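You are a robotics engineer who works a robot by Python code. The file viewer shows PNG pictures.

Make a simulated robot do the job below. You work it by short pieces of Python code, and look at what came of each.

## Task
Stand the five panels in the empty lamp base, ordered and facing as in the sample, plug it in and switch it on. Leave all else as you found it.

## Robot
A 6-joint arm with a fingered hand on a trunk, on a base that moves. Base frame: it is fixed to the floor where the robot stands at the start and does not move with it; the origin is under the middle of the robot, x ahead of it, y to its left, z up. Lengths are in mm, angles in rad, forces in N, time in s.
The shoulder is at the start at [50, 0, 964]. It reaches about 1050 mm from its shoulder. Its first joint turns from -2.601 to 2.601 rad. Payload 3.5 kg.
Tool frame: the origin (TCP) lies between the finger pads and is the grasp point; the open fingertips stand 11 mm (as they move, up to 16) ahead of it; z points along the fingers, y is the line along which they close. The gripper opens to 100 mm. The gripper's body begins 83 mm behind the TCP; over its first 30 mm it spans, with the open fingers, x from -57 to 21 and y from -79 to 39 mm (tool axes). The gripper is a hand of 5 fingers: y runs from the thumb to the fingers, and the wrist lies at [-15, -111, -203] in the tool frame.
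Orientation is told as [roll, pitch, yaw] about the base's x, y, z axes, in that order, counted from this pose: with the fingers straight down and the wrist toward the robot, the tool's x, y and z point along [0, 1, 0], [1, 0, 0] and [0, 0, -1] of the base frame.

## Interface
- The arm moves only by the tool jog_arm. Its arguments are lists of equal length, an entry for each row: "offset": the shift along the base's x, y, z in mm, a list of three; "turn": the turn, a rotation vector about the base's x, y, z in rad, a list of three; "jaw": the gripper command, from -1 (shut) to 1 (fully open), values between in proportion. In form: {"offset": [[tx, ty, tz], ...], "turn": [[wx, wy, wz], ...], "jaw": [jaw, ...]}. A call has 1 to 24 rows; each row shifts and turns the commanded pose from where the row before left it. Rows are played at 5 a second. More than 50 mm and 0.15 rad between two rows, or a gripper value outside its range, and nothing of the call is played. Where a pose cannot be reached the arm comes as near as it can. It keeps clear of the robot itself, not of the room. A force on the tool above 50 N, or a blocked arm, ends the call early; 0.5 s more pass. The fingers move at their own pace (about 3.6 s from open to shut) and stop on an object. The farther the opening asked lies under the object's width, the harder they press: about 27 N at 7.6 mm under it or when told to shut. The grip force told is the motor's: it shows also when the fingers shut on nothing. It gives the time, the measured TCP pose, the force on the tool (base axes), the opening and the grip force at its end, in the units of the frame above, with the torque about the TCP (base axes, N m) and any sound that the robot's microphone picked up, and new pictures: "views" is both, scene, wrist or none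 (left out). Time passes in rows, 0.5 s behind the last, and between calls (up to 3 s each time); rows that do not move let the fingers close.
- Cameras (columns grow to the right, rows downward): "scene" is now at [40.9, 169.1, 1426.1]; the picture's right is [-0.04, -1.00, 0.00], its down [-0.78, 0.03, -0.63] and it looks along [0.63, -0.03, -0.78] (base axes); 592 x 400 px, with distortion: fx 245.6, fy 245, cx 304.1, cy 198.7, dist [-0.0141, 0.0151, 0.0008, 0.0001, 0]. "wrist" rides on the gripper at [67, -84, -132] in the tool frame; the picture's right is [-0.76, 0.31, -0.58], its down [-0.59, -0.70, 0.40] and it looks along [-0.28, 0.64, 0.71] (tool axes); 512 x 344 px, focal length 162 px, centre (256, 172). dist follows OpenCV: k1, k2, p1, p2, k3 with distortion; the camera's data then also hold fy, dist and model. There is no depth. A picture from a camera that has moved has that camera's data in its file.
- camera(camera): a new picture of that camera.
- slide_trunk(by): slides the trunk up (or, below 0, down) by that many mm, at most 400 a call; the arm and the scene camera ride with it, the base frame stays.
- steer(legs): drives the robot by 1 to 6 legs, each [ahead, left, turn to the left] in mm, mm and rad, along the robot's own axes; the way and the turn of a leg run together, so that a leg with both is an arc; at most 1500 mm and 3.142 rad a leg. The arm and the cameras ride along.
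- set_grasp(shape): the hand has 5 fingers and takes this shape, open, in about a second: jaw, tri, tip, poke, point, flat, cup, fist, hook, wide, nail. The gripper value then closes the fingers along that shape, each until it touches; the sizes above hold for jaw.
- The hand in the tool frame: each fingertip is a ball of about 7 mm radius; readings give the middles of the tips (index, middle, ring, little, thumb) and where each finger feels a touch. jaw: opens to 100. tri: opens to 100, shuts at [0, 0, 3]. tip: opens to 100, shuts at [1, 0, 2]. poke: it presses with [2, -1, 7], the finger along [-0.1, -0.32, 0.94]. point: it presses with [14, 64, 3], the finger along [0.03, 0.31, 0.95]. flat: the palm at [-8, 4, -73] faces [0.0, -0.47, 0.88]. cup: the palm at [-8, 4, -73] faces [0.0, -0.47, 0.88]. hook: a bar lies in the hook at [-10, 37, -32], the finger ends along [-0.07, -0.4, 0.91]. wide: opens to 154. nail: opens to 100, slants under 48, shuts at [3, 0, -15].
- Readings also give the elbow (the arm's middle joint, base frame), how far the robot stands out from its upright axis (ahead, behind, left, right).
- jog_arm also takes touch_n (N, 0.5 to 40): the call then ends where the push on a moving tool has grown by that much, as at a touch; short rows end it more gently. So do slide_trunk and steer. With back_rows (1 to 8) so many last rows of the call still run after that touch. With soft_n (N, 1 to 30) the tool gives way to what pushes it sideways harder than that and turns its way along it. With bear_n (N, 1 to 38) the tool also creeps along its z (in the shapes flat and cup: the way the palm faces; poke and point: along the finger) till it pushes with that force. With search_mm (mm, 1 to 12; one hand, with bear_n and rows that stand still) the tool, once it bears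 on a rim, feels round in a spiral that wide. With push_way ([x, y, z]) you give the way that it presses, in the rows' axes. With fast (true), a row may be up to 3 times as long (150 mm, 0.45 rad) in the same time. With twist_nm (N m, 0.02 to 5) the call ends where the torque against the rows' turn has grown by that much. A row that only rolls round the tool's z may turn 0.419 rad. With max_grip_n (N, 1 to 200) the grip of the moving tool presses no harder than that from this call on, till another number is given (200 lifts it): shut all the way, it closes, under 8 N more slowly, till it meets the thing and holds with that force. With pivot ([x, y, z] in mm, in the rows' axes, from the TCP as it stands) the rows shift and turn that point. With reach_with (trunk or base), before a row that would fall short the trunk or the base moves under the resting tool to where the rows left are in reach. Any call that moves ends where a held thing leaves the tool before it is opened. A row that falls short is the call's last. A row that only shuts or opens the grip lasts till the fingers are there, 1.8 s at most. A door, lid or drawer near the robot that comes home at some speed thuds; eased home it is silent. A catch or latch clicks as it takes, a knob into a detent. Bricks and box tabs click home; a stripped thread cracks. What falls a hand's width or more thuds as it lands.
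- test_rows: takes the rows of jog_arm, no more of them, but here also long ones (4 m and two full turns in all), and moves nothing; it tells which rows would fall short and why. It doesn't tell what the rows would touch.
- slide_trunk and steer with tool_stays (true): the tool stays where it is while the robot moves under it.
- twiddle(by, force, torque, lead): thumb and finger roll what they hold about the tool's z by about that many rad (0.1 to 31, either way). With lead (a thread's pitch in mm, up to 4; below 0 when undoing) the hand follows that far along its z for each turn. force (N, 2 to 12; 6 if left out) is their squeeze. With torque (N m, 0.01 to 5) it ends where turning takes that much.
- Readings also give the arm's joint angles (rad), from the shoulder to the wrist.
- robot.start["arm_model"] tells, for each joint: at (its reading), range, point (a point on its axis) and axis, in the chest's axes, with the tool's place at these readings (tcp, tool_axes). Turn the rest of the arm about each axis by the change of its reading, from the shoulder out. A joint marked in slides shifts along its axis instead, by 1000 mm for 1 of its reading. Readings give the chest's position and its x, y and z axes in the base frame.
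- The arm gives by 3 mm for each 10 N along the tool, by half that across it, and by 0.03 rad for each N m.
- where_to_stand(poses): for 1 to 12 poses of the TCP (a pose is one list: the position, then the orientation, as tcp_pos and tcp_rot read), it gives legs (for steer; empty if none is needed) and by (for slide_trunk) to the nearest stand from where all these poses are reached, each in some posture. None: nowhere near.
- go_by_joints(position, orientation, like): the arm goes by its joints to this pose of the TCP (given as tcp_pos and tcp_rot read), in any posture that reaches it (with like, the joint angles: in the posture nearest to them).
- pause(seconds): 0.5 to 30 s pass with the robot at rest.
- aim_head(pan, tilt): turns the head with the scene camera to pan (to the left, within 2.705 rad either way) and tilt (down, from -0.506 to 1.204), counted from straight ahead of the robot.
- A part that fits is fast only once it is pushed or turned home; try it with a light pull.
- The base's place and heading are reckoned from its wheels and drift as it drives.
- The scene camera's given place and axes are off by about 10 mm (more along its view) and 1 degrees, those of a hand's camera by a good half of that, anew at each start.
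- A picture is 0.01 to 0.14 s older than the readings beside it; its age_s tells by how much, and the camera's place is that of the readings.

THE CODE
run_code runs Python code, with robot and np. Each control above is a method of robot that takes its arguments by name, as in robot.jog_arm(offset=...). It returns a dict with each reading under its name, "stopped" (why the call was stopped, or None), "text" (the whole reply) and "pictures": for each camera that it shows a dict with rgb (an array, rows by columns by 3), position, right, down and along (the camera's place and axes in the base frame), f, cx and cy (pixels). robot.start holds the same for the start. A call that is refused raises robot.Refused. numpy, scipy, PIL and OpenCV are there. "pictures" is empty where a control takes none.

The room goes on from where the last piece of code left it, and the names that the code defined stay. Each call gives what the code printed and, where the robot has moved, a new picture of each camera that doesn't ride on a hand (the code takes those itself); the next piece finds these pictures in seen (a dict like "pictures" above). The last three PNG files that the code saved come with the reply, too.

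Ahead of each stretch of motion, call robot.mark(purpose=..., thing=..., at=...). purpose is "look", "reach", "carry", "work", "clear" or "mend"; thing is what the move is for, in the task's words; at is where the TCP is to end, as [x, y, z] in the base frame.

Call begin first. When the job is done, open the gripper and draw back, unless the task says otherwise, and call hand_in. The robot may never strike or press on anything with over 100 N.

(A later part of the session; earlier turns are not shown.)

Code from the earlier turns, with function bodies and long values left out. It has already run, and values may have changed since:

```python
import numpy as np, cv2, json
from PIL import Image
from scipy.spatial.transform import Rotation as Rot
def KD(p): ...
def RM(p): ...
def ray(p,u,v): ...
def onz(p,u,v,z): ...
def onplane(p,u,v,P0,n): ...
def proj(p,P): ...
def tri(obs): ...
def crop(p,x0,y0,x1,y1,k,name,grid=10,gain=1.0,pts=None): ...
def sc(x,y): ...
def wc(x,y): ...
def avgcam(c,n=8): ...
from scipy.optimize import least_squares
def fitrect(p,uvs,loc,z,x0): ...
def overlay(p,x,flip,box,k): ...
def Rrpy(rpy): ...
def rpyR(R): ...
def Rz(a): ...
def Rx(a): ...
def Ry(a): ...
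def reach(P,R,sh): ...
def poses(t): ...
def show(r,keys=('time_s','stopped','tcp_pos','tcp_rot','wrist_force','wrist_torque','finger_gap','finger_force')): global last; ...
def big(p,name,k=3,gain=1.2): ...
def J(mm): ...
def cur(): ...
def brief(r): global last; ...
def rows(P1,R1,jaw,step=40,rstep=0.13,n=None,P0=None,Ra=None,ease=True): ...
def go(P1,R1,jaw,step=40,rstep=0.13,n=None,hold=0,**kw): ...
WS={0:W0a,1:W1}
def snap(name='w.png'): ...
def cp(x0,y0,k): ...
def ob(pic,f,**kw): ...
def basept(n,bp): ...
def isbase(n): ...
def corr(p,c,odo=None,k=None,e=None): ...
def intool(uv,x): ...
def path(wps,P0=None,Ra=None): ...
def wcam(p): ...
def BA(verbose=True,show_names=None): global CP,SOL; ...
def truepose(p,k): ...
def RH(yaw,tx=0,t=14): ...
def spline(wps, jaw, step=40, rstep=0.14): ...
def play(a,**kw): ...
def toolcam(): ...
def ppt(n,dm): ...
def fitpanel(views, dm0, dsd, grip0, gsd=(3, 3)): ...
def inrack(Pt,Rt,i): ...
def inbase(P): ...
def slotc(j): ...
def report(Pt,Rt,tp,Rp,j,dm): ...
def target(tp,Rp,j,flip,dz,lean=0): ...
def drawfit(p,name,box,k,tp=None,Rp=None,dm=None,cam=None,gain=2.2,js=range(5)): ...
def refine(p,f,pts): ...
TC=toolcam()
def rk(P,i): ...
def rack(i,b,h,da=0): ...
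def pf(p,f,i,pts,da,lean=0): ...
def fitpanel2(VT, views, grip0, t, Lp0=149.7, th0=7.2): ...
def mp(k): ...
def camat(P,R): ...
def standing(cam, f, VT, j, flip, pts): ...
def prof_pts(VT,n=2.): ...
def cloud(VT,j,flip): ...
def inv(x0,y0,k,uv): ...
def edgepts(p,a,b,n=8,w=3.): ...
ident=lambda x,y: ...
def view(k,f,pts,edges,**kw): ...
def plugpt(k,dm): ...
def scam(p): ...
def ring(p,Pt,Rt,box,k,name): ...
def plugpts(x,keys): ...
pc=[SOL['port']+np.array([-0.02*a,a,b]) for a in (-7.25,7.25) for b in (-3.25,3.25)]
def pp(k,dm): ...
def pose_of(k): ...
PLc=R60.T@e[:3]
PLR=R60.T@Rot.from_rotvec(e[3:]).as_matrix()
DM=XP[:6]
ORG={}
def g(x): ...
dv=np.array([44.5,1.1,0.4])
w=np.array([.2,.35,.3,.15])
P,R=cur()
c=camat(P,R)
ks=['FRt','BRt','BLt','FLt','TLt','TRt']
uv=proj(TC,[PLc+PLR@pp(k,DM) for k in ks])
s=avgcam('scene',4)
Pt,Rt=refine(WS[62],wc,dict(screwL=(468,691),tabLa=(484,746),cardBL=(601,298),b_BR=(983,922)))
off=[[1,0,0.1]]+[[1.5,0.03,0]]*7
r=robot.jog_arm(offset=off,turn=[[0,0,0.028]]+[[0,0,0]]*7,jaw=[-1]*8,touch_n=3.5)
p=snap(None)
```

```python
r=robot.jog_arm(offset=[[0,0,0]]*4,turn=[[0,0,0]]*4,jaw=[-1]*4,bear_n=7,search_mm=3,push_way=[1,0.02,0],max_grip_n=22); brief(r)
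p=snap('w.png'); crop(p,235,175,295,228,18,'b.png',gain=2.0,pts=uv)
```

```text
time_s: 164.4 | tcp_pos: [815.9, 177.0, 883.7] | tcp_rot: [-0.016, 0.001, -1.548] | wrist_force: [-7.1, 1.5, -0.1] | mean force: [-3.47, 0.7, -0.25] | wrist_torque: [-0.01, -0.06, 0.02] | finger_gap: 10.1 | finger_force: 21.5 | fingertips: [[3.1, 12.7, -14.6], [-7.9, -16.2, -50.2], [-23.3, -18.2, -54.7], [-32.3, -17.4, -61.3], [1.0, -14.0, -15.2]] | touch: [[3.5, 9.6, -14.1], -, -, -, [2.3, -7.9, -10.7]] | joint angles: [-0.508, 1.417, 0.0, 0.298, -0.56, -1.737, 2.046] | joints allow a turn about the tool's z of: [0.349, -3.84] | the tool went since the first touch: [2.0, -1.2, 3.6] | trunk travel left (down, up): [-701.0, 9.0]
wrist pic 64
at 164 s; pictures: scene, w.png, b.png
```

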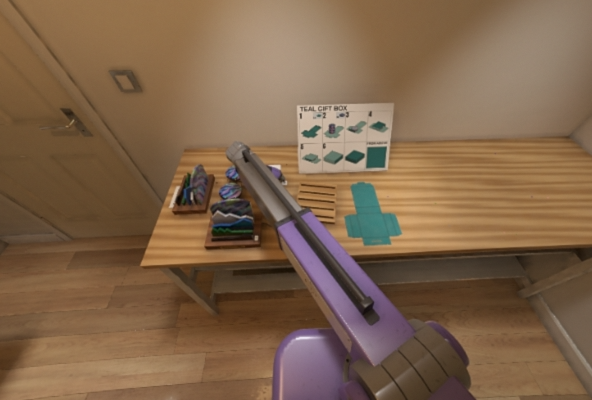

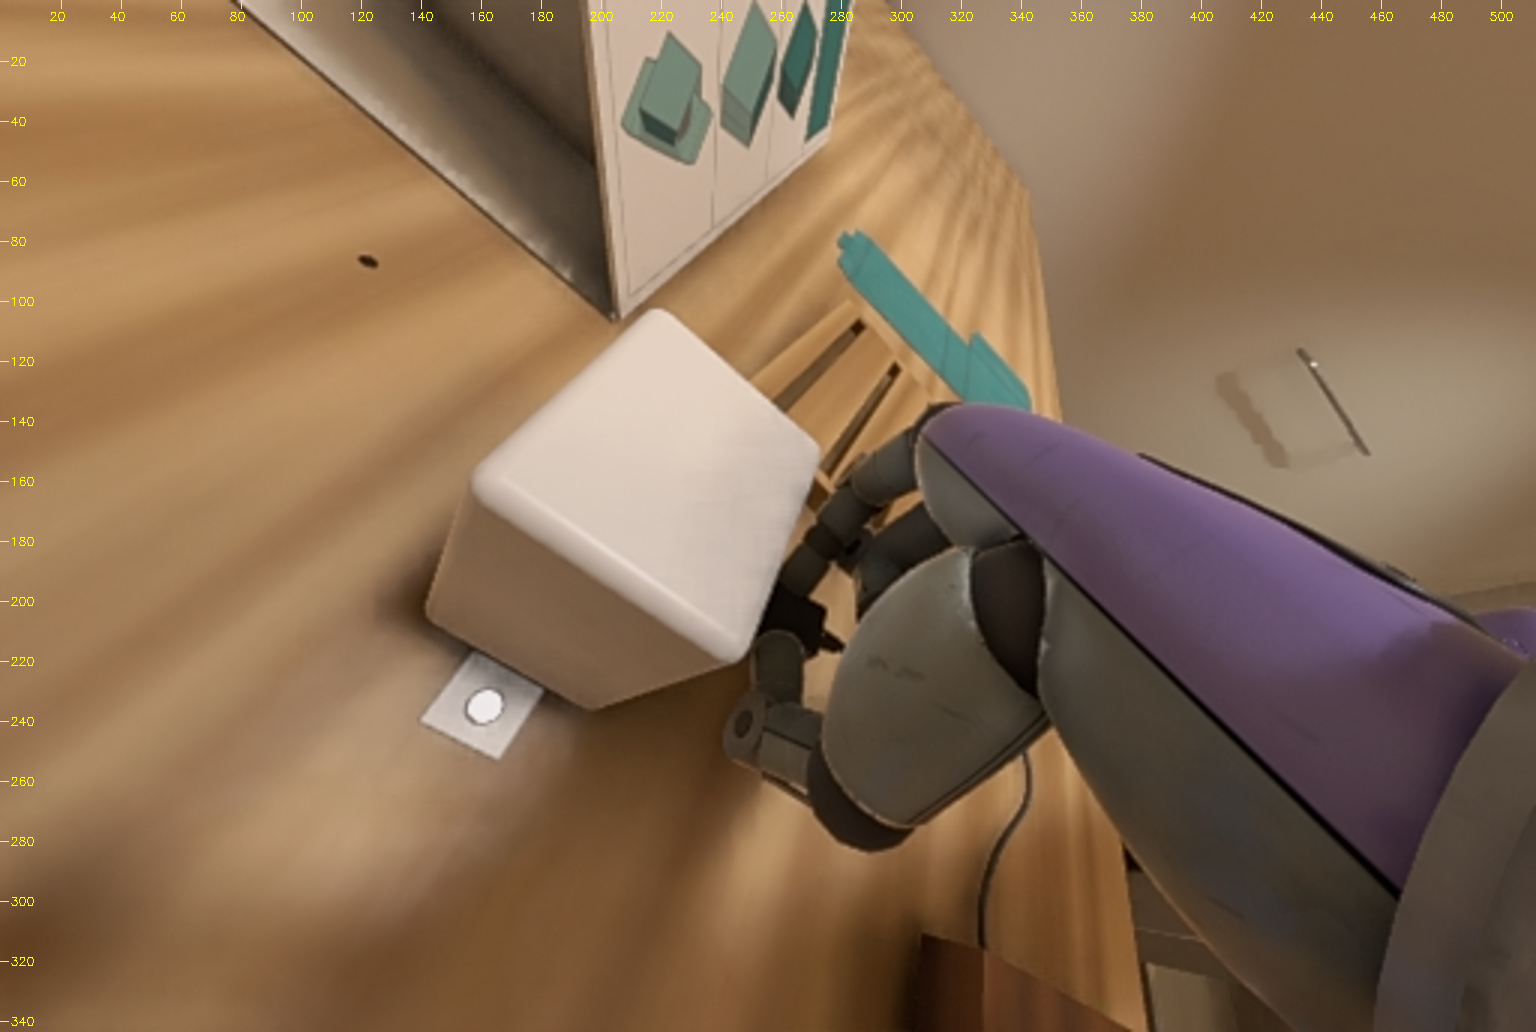

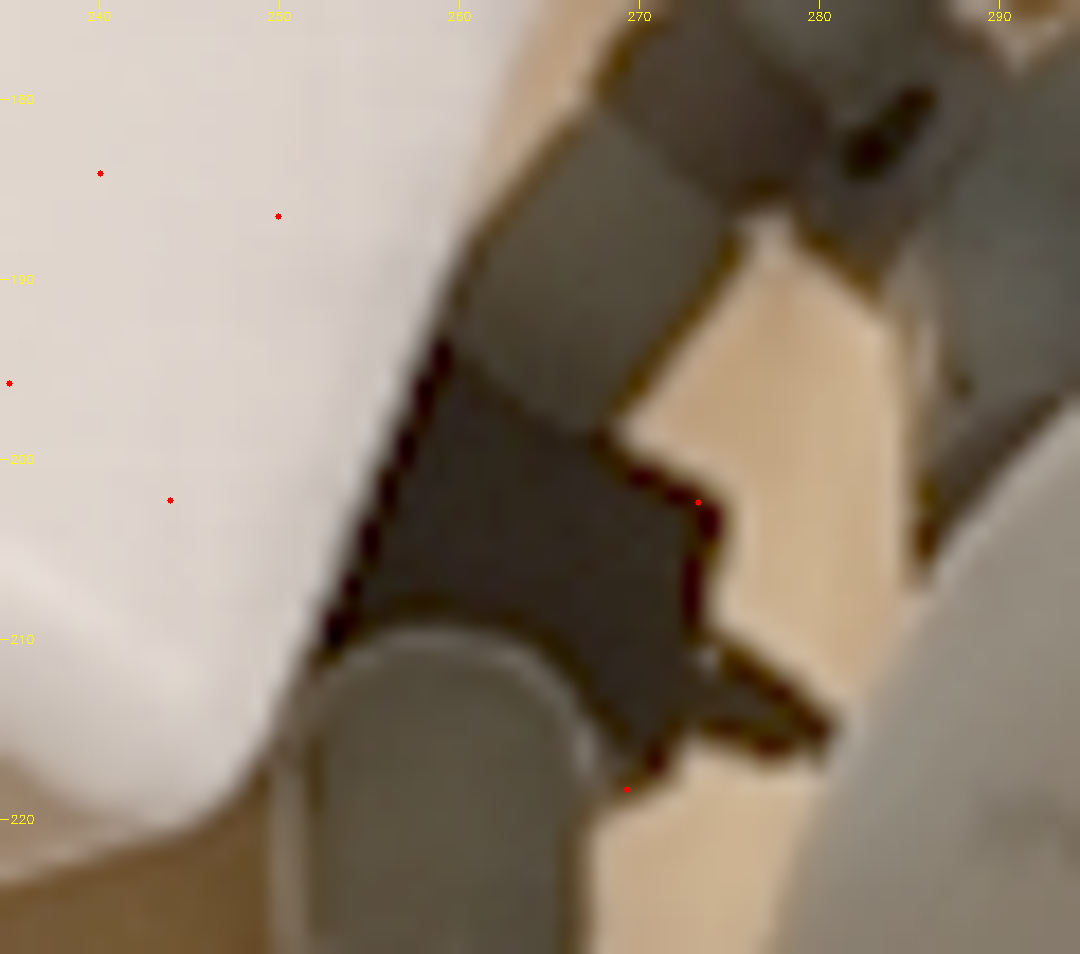

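```python
L=[]
for k in WS:
    try: P,R=pose_of(k)
    except Exception as e: continue
    c=camat(P,R); v=SOL['port']-c['position']; D=np.linalg.norm(v)
    if v@c['along']<20 or v[0]<10: continue
    q=proj(c,pc)
    if q.min()<3 or q[:,0].max()>508 or q[:,1].max()>340: continue
    A=cv2.contourArea(q[[0,1,3,2]].astype(np.float32)); L.append((k,round(A),np.round(v/D,2),round(D),q.mean(0).round()))
for l in L: print(l)
```

```text
(0, 5, array([ 0.62, -0.65, -0.43]), 665, array([335., 194.]))
(1, 7, array([ 0.66, -0.49, -0.57]), 505, array([296., 181.]))
(2, 7, array([ 0.66, -0.49, -0.57]), 505, array([297., 181.]))
(3, 18, array([ 0.76, -0.13, -0.64]), 360, array([223., 119.]))
(4, 50, array([ 0.83,  0.18, -0.52]), 304, array([201.,  48.]))
(5, 77, array([ 0.92,  0.15, -0.37]), 268, array([232.,  28.]))
(6, 77, array([ 0.92,  0.15, -0.37]), 266, array([232.,  29.]))
(7, 74, array([ 0.93,  0.14, -0.34]), 270, array([226.,  33.]))
(8, 78, array([ 0.93,  0.15, -0.33]), 269, array([227.,  29.]))
(9, 79, array([ 0.94,  0.14, -0.32]), 267, array([231.,  28.]))
(10, 53, array([ 0.89,  0.12, -0.44]), 290, array([214.,  54.]))
(16, 109, array([ 0.63,  0.33, -0.7 ]), 238, array([94., 59.]))
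(19, 105, array([ 0.62,  0.32, -0.72]), 240, array([88., 66.]))
(25, 58, array([ 0.62,  0.45, -0.64]), 260, array([137.,  80.]))
(26, 105, array([ 0.68,  0.52, -0.53]), 232, array([130.,  43.]))
(27, 111, array([ 0.7 ,  0.51, -0.5 ]), 232, array([135.,  35.]))
(28, 54, array([ 0.6 ,  0.45, -0.66]), 265, array([133.,  86.]))
(29, 18, array([ 0.78,  0.06, -0.63]), 345, array([236., 136.]))
(30, 15, array([ 0.83, -0.41, -0.38]), 423, array([328., 176.]))
(31, 16, array([ 0.84, -0.43, -0.33]), 417, array([333., 167.]))
(32, 17, array([ 0.85, -0.43, -0.31]), 415, array([336., 164.]))
(33, 18, array([ 0.85, -0.43, -0.3 ]), 412, array([340., 162.]))
(34, 14, array([ 0.82, -0.4 , -0.42]), 430, array([321., 174.]))
(35, 43, array([ 0.75,  0.16, -0.64]), 270, array([191.,  90.]))
(36, 56, array([ 0.79,  0.17, -0.59]), 250, array([197.,  77.]))
(37, 56, array([ 0.8 ,  0.17, -0.58]), 251, array([199.,  75.]))
(38, 36, array([ 0.72,  0.11, -0.69]), 283, array([188.,  98.]))
(44, 69, array([ 0.32,  0.33, -0.89]), 255, array([33., 98.]))
(45, 153, array([ 0.39,  0.4 , -0.83]), 206, array([23., 60.]))
(46, 63, array([ 0.41,  0.32, -0.85]), 254, array([75., 90.]))
(47, 15, array([ 0.71, -0.25, -0.65]), 341, array([248., 190.]))
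(48, 12, array([ 0.7 , -0.47, -0.54]), 406, array([285., 219.]))
(49, 12, array([ 0.7 , -0.47, -0.54]), 406, array([285., 219.]))
(50, 14, array([ 0.72, -0.46, -0.52]), 403, array([295., 222.]))
(51, 14, array([ 0.73, -0.46, -0.51]), 400, array([298., 221.]))
(52, 15, array([ 0.74, -0.47, -0.49]), 395, array([301., 221.]))
(53, 11, array([ 0.69, -0.4 , -0.6 ]), 417, array([277., 219.]))
(54, 11, array([ 0.69, -0.4 , -0.6 ]), 417, array([277., 219.]))
(55, 67, array([ 0.31, -0.31, -0.9 ]), 168, array([108., 160.]))
(56, 67, array([ 0.31, -0.31, -0.9 ]), 168, array([108., 160.]))
(57, 303, array([ 0.47, -0.44, -0.77]), 109, array([ 96., 103.]))
(58, 452, array([ 0.52, -0.49, -0.71]), 99, array([94., 79.]))
(59, 494, array([ 0.53, -0.49, -0.69]), 97, array([93., 74.]))
(60, 193, array([ 0.41, -0.42, -0.81]), 118, array([107., 120.]))
at 164 s; pictures: none, as the robot has not moved
```

```python
ims=[]
KS=(5,9,16,19,26,27,36,44,45,46,58,59)
for k in KS:
    P,R=pose_of(k); c=camat(P,R); q=proj(c,pc); u0,v0=np.maximum((q.mean(0)-[24,18]).astype(int),0); ORG[k,2]=(int(u0),int(v0))
    crop(WS[k],u0,v0,u0+48,v0+36,10,'t.png',gain=1.5,pts=q); a=np.array(Image.open('t.png')); cv2.putText(a,str(k),(400,340),0,1,(255,255,255),2); ims.append(a)
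Image.fromarray(np.vstack([np.hstack(ims[i:i+3]) for i in range(0,12,3)])).save('c.png')
import os; os.remove('t.png')
print([ (k,WS[k]['r'].get('robot x, y, heading')) for k in KS])
```

```text
[(5, [78.1, -185.6, 0.002]), (9, [78.1, -185.6, 0.002]), (16, [78.1, -185.6, 0.002]), (19, [78.1, -185.6, 0.002]), (26, [78.1, -185.6, 0.002]), (27, [78.1, -185.6, 0.002]), (36, [78.1, -185.6, 0.002]), (44, [78.1, -185.6, 0.002]), (45, [78.1, -185.6, 0.0]), (46, [78.1, -185.6, 0.002]), (58, [82.0, -83.8, -0.003]), (59, [82.0, -83.8, -0.003])]
at 164 s; pictures: c.png
```

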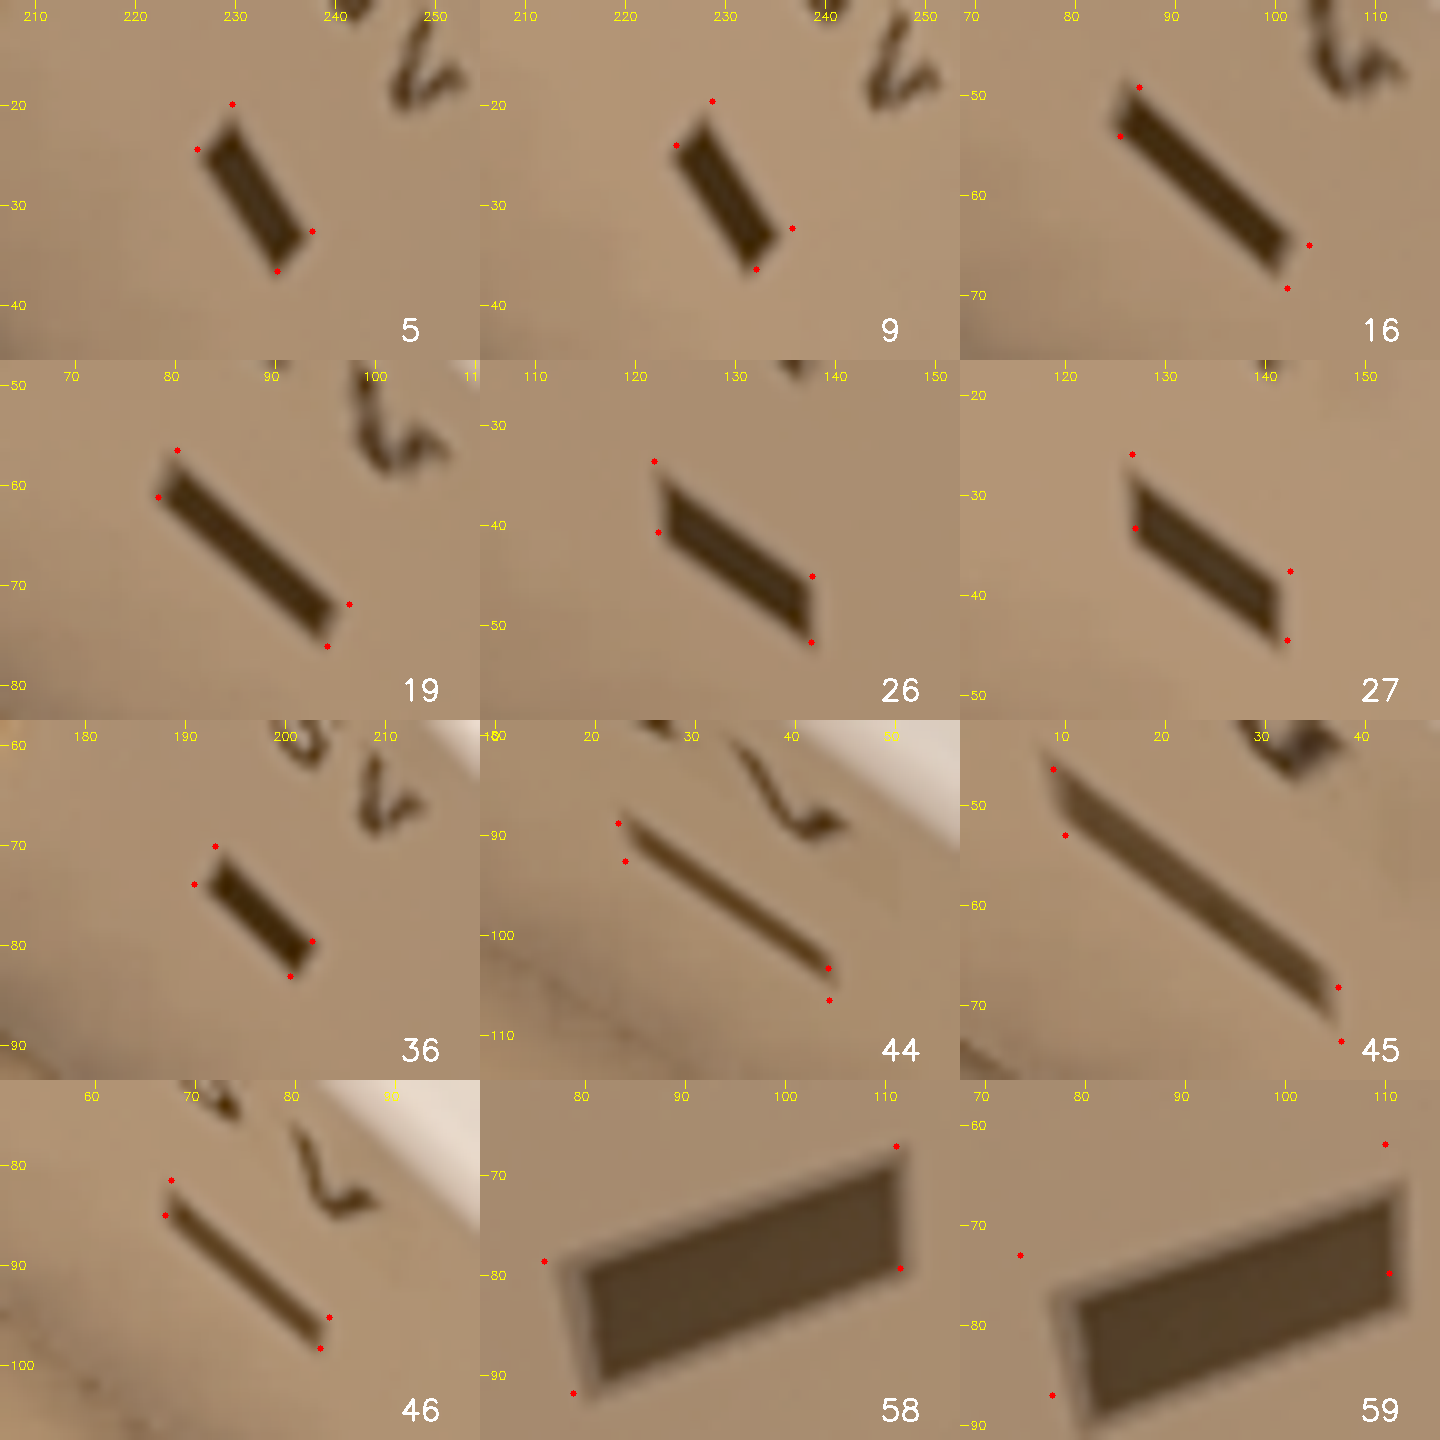

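```python
print({k:v for k,v in TC.items() if k!='rgb' and k!='r'})
big(WS[58],'a.png'); big(WS[63],'b.png')
```

```text
{'position': array([  65.216,  -75.685, -128.834]), 'right': array([-0.759,  0.301, -0.577]), 'down': array([-0.587, -0.699,  0.408]), 'along': array([-0.28 ,  0.648,  0.708]), 'f': np.float64(162.05197283801803), 'cx': np.float64(255.548072587523), 'cy': np.float64(171.49248636200974), 'age_s': 0.033, 'sd': np.float64(1.5658475764191147)}
at 164 s; pictures: a.png, b.png
```

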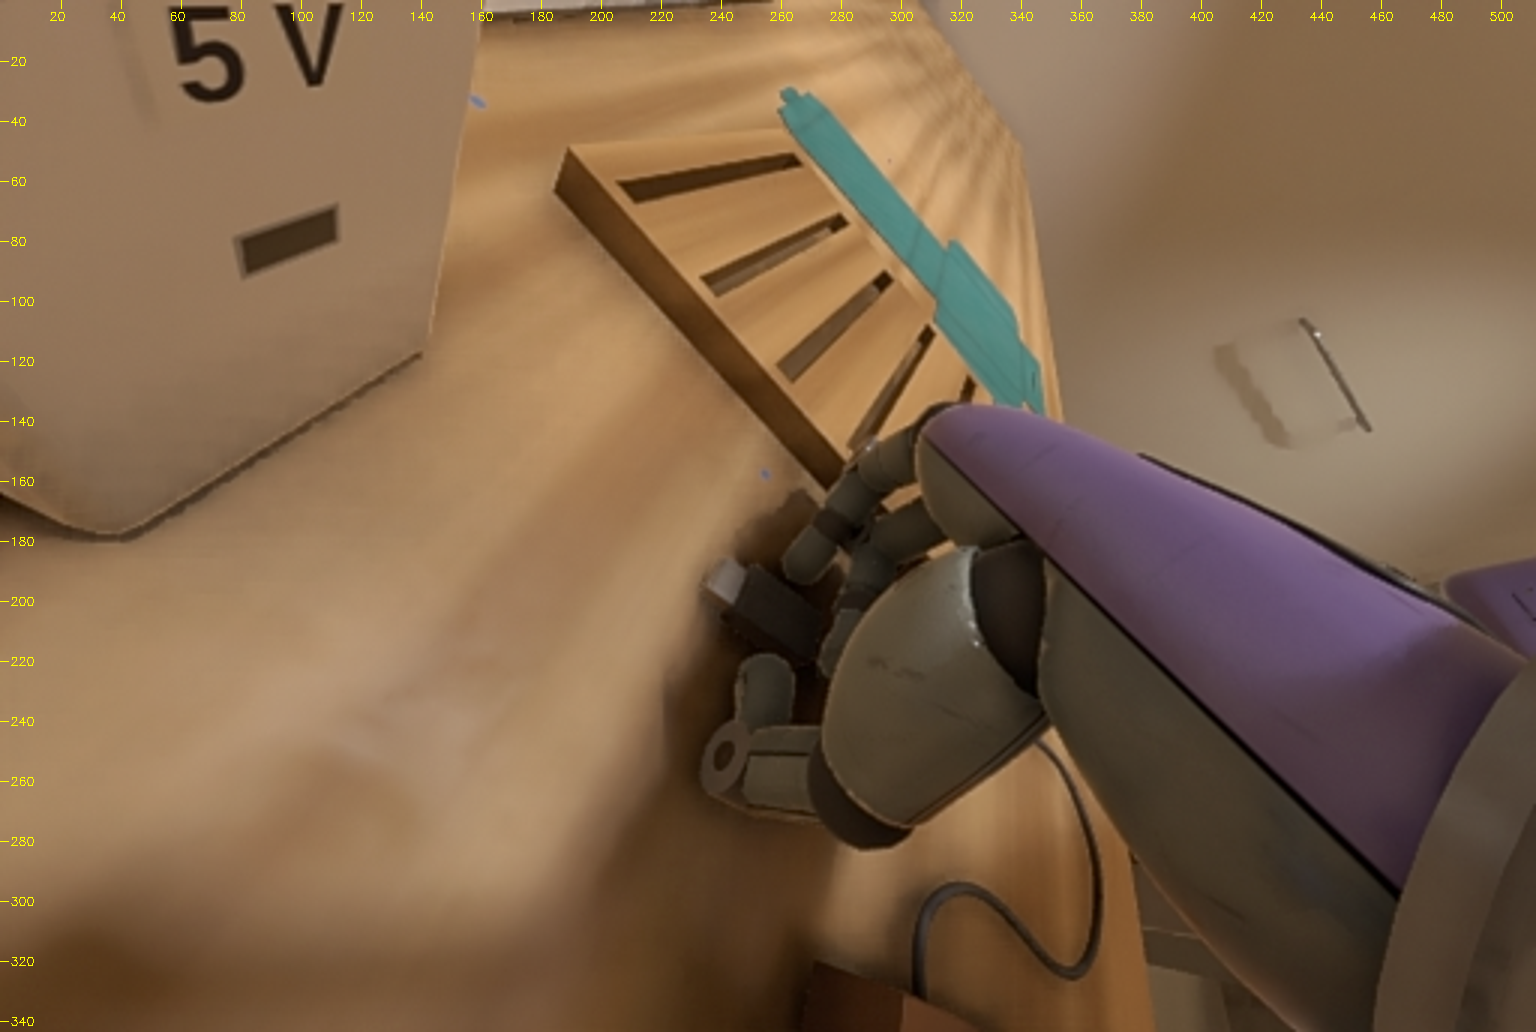

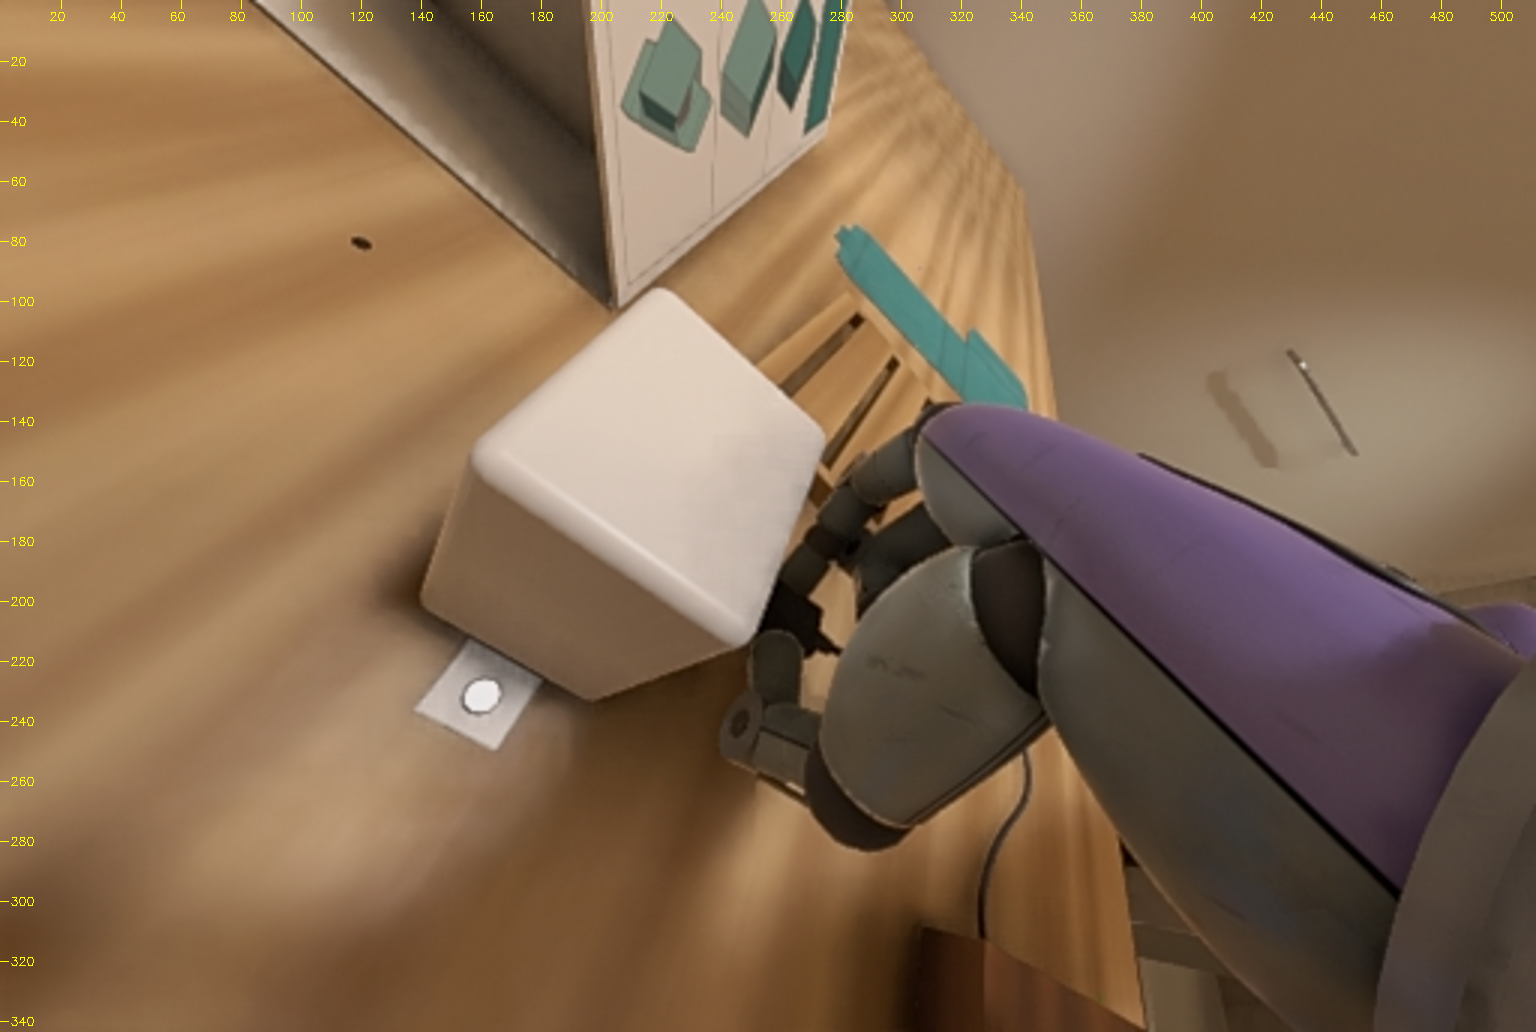

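```python
UP=(0,0,1.)
LM={ 'vio':(56,(668,546),842.5,UP,4),'blu':(56,(453,275),842.5,UP,4),'knot':(62,(333,231),842.3,UP,7),'pink':(56,(741,588),842.5,UP,3),
 't1':(56,(738,200),843,UP,9),'t2':(56,(888,308),843,UP,6),'tabA':(61,(308,666),844.3,UP,6),'tabB':(61,(202,617),844.3,UP,6),'scr':(61,(290,606),846,UP,12),
 'cardBL':(56,(380,233),843,UP,5),'r1':(56,(722,272),859.5,UP,5),'r2':(56,(762,318),859.5,UP,5),'r3':(56,(800,365),859.5,UP,5),'r4':(56,(837,408),859.5,UP,5),
 'r5':(56,(562,341),859.5,UP,5),'r6':(56,(625,407),859.5,UP,5),'r7':(56,(685,469),859.5,UP,5),'rc':(56,(517,317),859.5,UP,4),'bBR':(56,(702,906),871,UP,5),'bBRb':(56,(666,896),843,(1,0,0),5),
 'port':(57,(290,314),841.2,'x',18),'five':(57,(225,185),841.1,'x',15),'V':(57,(312,163),841.4,'x',13),
 'h1':(56,(1270,352),-1300,'y',7),'h2':(56,(1327,447),-1300,'y',6),'tc':(56,(990,180),842.3,UP,7),
 'c1':(62,(645,95),None,'card',12),'c2':(62,(730,105),None,'card',8)}
cn=np.array([0.871,0.0,-0.49]); X0={}; NN={}
for n,(k,q,h,nm,hw) in LM.items():
    c=camat(*pose_of(k)); u,v=wc(*q)
    if nm=='x': X0[n]=onplane(c,u,v,[h,180,0],[1,0.02,0]); NN[n]=np.array([1,0.02,0])
    elif nm=='y': X0[n]=onplane(c,u,v,[0,h,0],[0,1,0]); NN[n]=np.array([0,1.,0])
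    elif nm=='card': X0[n]=onplane(c,u,v,SOL['cardBL'],cn); NN[n]=cn
    else: X0[n]=onz(c,u,v,h); NN[n]=np.array(nm,float)
def lg(k): return np.log(WS[k]['rgb'].astype(np.float32)+40)
def match(n,k,X,PO_,S=5,U=4):
    kr,q,h,nm,hw=LM[n]; cr=camat(*PO_[kr]); c=camat(*PO_[k])
    if (X-c['position'])@c['along']<15: return None
    Xr=onplane(cr,*wc(*q),X,NN[n]); u,v=proj(c,Xr)[0]
    if not(hw*.5<u<511-hw*.5 and hw*.5<v<343-hw*.5): return None
    g_=np.arange(-hw*U,hw*U+1)/U; uu,vv=np.meshgrid(u+g_,v+g_)
    D=np.stack([(uu-c['cx'])/c['f'],(vv-c['cy'])/c['f'],np.ones_like(uu)],-1)@RM(c)
    W=c['position']+D*(((Xr-c['position'])@NN[n])/(D@NN[n]))[...,None]
    m=proj(cr,W.reshape(-1,3)).reshape(*uu.shape,2).astype(np.float32)
    T=cv2.remap(lg(kr),m[...,0],m[...,1],cv2.INTER_CUBIC,borderMode=cv2.BORDER_REPLICATE)
    g2=np.arange(-(hw+S)*U,(hw+S)*U+1)/U; uu,vv=np.meshgrid(u+g2,v+g2)
    I=cv2.remap(lg(k),uu.astype(np.float32),vv.astype(np.float32),cv2.INTER_CUBIC,borderMode=cv2.BORDER_REPLICATE)
    C=cv2.matchTemplate(I,T,cv2.TM_CCOEFF_NORMED); j,i=np.unravel_index(C.argmax(),C.shape)
    if not(0<i<C.shape[1]-1 and 0<j<C.shape[0]-1): return None
    sp=lambda a,b,c_:0.5*(a-c_)/(a-2*b+c_)
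    return np.array([u+(i+sp(*C[j,i-1:i+2]))/U-S,v+(j+sp(*C[j-1:j+2,i]))/U-S]),float(C[j,i])
def BA(ks,PO_,X,thr=.86,S=5):
    obs=[]
    for n in LM:
        for k in ks:
            m=match(n,k,X[n],PO_,S)
            if m and m[1]>thr: obs.append((n,k,m[0]))
    ns=list(LM); ki={k:i for i,k in enumerate(ks)}
    oi=np.array([ns.index(o[0]) for o in obs]); ok=np.array([ki[o[1]] for o in obs]); ouv=np.array([o[2] for o in obs])
    Pm=np.array([pose_of(k)[0] for k in ks]); Rm=np.array([pose_of(k)[1] for k in ks]); XX=np.array([X0[n] for n in ns]); N_=np.array([NN[n] for n in ns])
    sg=np.array([{'y':300,'card':10,'x':3}.get(LM[n][3],1.5) for n in ns])
    def un(x):
        e=x[:6*len(ks)].reshape(-1,6); return e,Pm+e[:,:3],Rot.from_rotvec(e[:,3:]).as_matrix()@Rm,XX+x[6*len(ks):].reshape(-1,3)
    def g(x):
        e,P,R,Y=un(x); t=np.einsum('ni,nij->nj',Y[oi]-P[ok],R[ok]); c=(t-TC['position'])@RM(TC).T
        uv_=c[:,:2]/c[:,2:]*TC['f']+[TC['cx'],TC['cy']]
        return np.r_[(uv_-ouv).ravel()/.2,(e[:,:3]/.55).ravel(),(e[:,3:]/.002).ravel(),((Y-XX)*N_).sum(1)/sg]
    r=least_squares(g,np.zeros(6*len(ks)+3*len(ns)),x_scale='jac',loss='soft_l1',f_scale=1.5)
    e,P,R,Y=un(r.x); res=r.fun[:2*len(obs)].reshape(-1,2)*.2
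    print('obs',len(obs),'med',np.median(np.linalg.norm(res,axis=1)).round(2),'bad',[(o[0],o[1],q.round(1)) for o,q in zip(obs,res) if np.linalg.norm(q)>.7])
    for i,k in enumerate(ks): print(k,(ok==i).sum(),P[i].round(2),np.round(rpyR(R[i]),4).tolist(),e[i,:3].round(2))
    return {k:(P[i],R[i]) for i,k in enumerate(ks)},{n:Y[i] for i,n in enumerate(ns)}
ks=list(range(56,65)); PT={k:pose_of(k) for k in ks}
PT,XL=BA(ks,PT,X0); PT,XL=BA(ks,PT,XL,S=2)
print({n:v.round(1).tolist() for n,v in XL.items()})
```

```text
obs 159 med 0.07 bad []
56 24 [721.73 154.61 916.05] [-0.0301, -0.0049, -1.5466] [ 0.33  0.61 -0.15]
57 19 [721.59 150.96 849.42] [-0.0311, 0.0029, -1.5563] [-0.41 -0.54  0.92]
58 19 [721.84 151.55 835.16] [-0.0303, 0.0025, -1.555] [-0.26  0.05  0.06]
59 19 [721.87 151.56 834.16] [-0.03, 0.0039, -1.5558] [0.07 0.06 1.36]
60 18 [724.27 152.79 861.51] [-0.0314, 0.003, -1.5557] [-0.13 -0.41  0.51]
61 17 [763.85 178.28 879.56] [-0.0278, -0.0023, -1.579] [-0.45  0.58  0.16]
62 15 [809.1  179.35 878.54] [-0.0283, -0.0023, -1.5778] [-0.2  -0.35 -0.56]
63 14 [813.89 178.5  878.95] [-0.0272, -0.0035, -1.5518] [ 0.39  0.   -0.45]
64 14 [816.39 177.06 882.46] [-0.0172, 0.0017, -1.5477] [ 0.49  0.06 -1.24]
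obs 159 med 0.07 bad []
56 24 [721.74 154.61 916.07] [-0.0301, -0.0048, -1.5466] [ 0.34  0.61 -0.13]
57 19 [721.55 150.99 849.46] [-0.0311, 0.0031, -1.5561] [-0.45 -0.51  0.96]
58 19 [721.87 151.53 835.12] [-0.03, 0.0025, -1.555] [-0.23  0.03  0.02]
59 19 [721.84 151.59 834.22] [-0.0299, 0.0041, -1.5555] [0.04 0.09 1.42]
60 18 [724.24 152.8  861.53] [-0.0316, 0.0032, -1.5557] [-0.16 -0.4   0.53]
61 17 [763.87 178.28 879.53] [-0.0279, -0.0024, -1.5792] [-0.43  0.58  0.13]
62 15 [809.1  179.34 878.45] [-0.028, -0.0024, -1.5778] [-0.2  -0.36 -0.65]
63 14 [813.91 178.49 878.98] [-0.0271, -0.0034, -1.552] [ 0.41 -0.01 -0.42]
64 14 [816.42 177.05 882.55] [-0.0172, 0.002, -1.5478] [ 0.52  0.05 -1.15]
{'vio': [747.5, 101.7, 841.8], 'blu': [900.4, 53.7, 841.6], 'knot': [994.4, 124.5, 841.1], 'pink': [703.3, 95.5, 842.5], 't1': [855.4, -218.3, 843.4], 't2': [681.8, -308.3, 843.2], 'tabA': [858.7, 235.8, 843.3], 'tabB': [881.4, 236.2, 844.5], 'scr': [870.9, 226.6, 845.1], 'cardBL': [927.7, 63.2, 843.0], 'r1': [819.4, -86.8, 859.6], 'r2': [779.9, -81.0, 859.6], 'r3': [739.8, -72.3, 859.6], 'r4': [699.9, -66.8, 859.2], 'r5': [844.8, 58.1, 859.4], 'r6': [804.5, 65.0, 859.7], 'r7': [764.2, 71.2, 859.5], 'rc': [863.6, 64.9, 859.7], 'bBR': [682.1, 221.9, 871.0], 'bBRb': [682.2, 222.4, 846.1], 'port': [840.8, 180.3, 892.0], 'five': [840.8, 185.6, 916.5], 'V': [841.0, 174.8, 916.4], 'h1': [-379.4, -1462.2, 1122.0], 'h2': [-826.7, -1500.8, 1121.5], 'tc': [529.9, -1456.6, 844.0], 'c1': [959.5, 13.7, 901.3], 'c2': [952.1, -98.2, 885.6]}
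at 164 s; pictures: none, as the robot has not moved
```

```python
from scipy.ndimage import map_coordinates, gaussian_filter1d
def lin(k): return (WS[k]['rgb']/255.)**2.2
def edgepts(k,a,b,ts,S=1.6,sign=0,thr=0.0):
    # sub-pixel edge points along the image segment a-b
    im=(WS[k]['rgb']/255.)**1.6; t=(b-a)/np.linalg.norm(b-a); n=np.array([-t[1],t[0]]); s=np.arange(-S-1,S+1.01,.1); out=[]
    for x in ts:
        m=a+(b-a)*x; Q=m+s[:,None,None]*n+np.array([-.7,0,.7])[None,:,None]*t
        pr=np.stack([map_coordinates(im[...,ch],[Q[...,1],Q[...,0]],order=3).mean(1) for ch in range(3)],1)
        gr=gaussian_filter1d(pr,4,axis=0,order=1); gm=np.linalg.norm(gr,axis=1) if not sign else sign*gr.sum(1)
        i=10+np.argmax(gm[10:-10])
        if 10<i<len(s)-11 and gm[i]>thr: out.append(m+n*(s[i]+.1*0.5*(gm[i-1]-gm[i+1])/(gm[i-1]-2*gm[i]+gm[i+1])))
    return np.array(out).reshape(-1,2)
def linedist(a,b,Q):
    t=(b-a)/np.linalg.norm(b-a); return (Q-a)@np.array([-t[1],t[0]])
def portC(x): return np.array([[XL['port'][0]-0.02*(x[0]+a*x[2]-180.3),x[0]+a*x[2],x[1]+b*x[3]+x[4]*a*x[2]] for a,b in ((-1,-1),(1,-1),(1,1),(-1,1))])
for k in (56,57,58,59,60):
    c=camat(*PT[k]); x=np.array([180.1,892,6.6,2.8,0])
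    for it in range(2):
        q=proj(c,portC(x)); E=[edgepts(k,q[i],q[(i+1)%4],np.linspace(.25,.75,6),S=2) for i in range(4)]
        def g(x):
            q=proj(c,portC(x)); return np.concatenate([linedist(q[i],q[(i+1)%4],E[i]) for i in range(4)])
        r_=least_squares(g,x); x=r_.x
    print(k,x,r_.fun.std())
PORT=np.array([XL['port'][0],x[0],x[1]])
```

```text
56 [179.632 892.06    7.325   3.255   0.001] 0.07896703553598998
57 [179.783 891.982   7.295   3.194  -0.   ] 0.08944415787540952
58 [179.899 891.993   7.215   3.104   0.045] 0.25207479436245334
59 [-10.081 892.72  197.195   3.537  -0.004] 0.46555242967627103
60 [179.67  892.041   7.103   3.193  -0.002] 0.354920907719885
at 164 s; pictures: none, as the robot has not moved
```

```python
PORT=np.array([840.8,179.8,892.0])
def drawplug(k,c,C,Rq,dm,name,E=None,box=(225,175,290,228),kk=16):
    crop(WS[k],*box,kk,name,gain=2.0); a=np.array(Image.open(name))
    T=lambda q:(int((q[0]-box[0]+.5)*kk),int((q[1]-box[1]+.5)*kk))
    for e in ('FRt BRt','BRt BLt','FLt BLt','FLt FRt','FLb BLb','FLt FLb','BLt BLb','TLt TRt','TLt JLt','TRt JRt','JLt JRt','TLb TRb','TLb JLb','TLt TLb'):
        q=proj(c,[C+Rq@pp(n,dm) for n in e.split()]); cv2.line(a,T(q[0]),T(q[1]),(0,255,0),1)
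    q=proj(c,[C+Rq@np.array([-dm[0]/2,0,0]),C+Rq@np.array([-dm[0]/2-14,0,0])]); cv2.line(a,T(q[0]),T(q[1]),(0,255,255),1)
    if E is not None:
        for Q in E:
            for q in Q: cv2.circle(a,T(q),2,(255,0,0),-1)
    Image.fromarray(a).save(name); return a
C0=np.array([726.6,151.9,846.5])
ims=[drawplug(k,camat(*PT[k]),C0,Rz(.02),DM,'a.png',box=b,kk=12) for k,b in ((56,(190,195,255,248)),(57,(215,180,280,233)),(58,(225,175,290,228)),(59,(225,175,290,228)))]
Image.fromarray(np.vstack([np.hstack(ims[:2]),np.hstack(ims[2:])])).save('a.png')
```

```text
at 164 s; pictures: a.png
```

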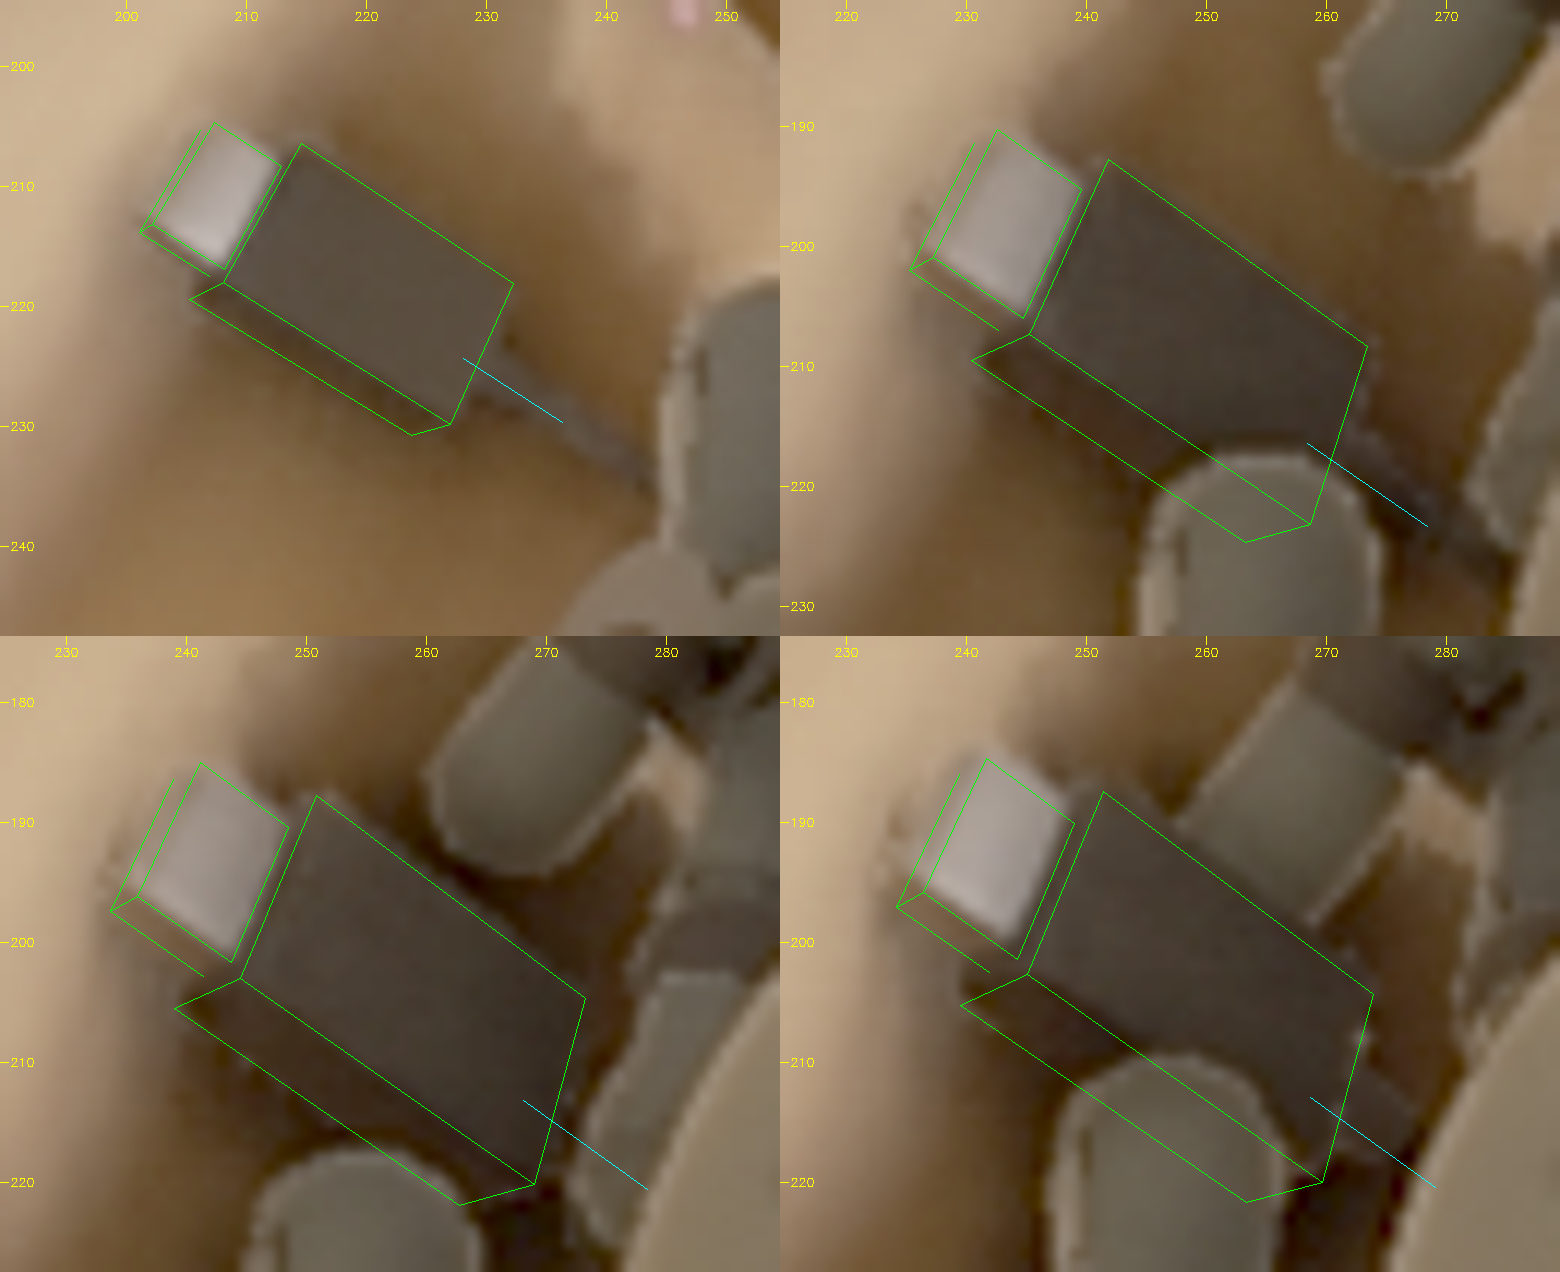

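```python
robot.mark(purpose='work',thing='plug',at=[822,179,880])
n=4
r=robot.jog_arm(offset=[[0,0,0]]*(n+3),turn=[[0,-0.11/n,-0.08/n]]*n+[[0,0,0]]*3,jaw=[-1]*(n+3),pivot=[27,2.8,9.4],bear_n=7,push_way=[1,0.02,0]); brief(r)
p=snap('w.png'); crop(p,235,175,295,228,18,'b.png',gain=2.0,pts=uv)
def locate(k,S=5):
    PT[k]=pose_of(k); Pm,Rm=PT[k]
    for s_ in (S,2):
        ob=[(XL[n],m[0]) for n in LM for m in [match(n,k,XL[n],PT,s_)] if m and m[1]>.86]
        X=np.array([o[0] for o in ob]); U=np.array([o[1] for o in ob])
        ps=lambda e:(Pm+e[:3],Rot.from_rotvec(e[3:]).as_matrix()@Rm)
        r_=least_squares(lambda e:np.r_[(proj(camat(*ps(e)),X)-U).ravel()/.2,e[:3]/.7,e[3:]/.003],np.zeros(6),x_scale='jac',loss='soft_l1'); PT[k]=ps(r_.x)
    print('true',k,len(ob),PT[k][0].round(2),np.round(rpyR(PT[k][1]),4).tolist(),'res',np.median(abs(r_.fun[:-6])*.2).round(2)); return PT[k]
locate(max(WS))
```

```text
time_s: 166.2 | tcp_pos: [817.3, 178.9, 879.1] | tcp_rot: [0.091, -0.004, -1.627] | wrist_force: [-7.9, 1.5, -0.6] | mean force: [-7.15, 2.48, -0.15] | wrist_torque: [-0.01, -0.06, 0.01] | finger_gap: 10.2 | finger_force: 21.8 | fingertips: [[3.1, 12.7, -14.6], [-7.9, -16.2, -50.2], [-23.3, -18.2, -54.7], [-32.3, -17.4, -61.3], [1.0, -14.0, -15.2]] | touch: [[2.9, 8.0, -13.9], -, -, -, [3.0, -9.3, -12.6]] | joint angles: [-0.52, 1.407, 0.0, 0.29, -0.583, -1.705, 2.185] | joints allow a turn about the tool's z of: [0.524, -4.189] | trunk travel left (down, up): [-701.0, 9.0]
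wrist pic 65
true 65 16 [817.8  178.81 879.49] [0.0923, -0.0029, -1.625] res 0.05
at 166 s; pictures: scene, w.png, b.png
```

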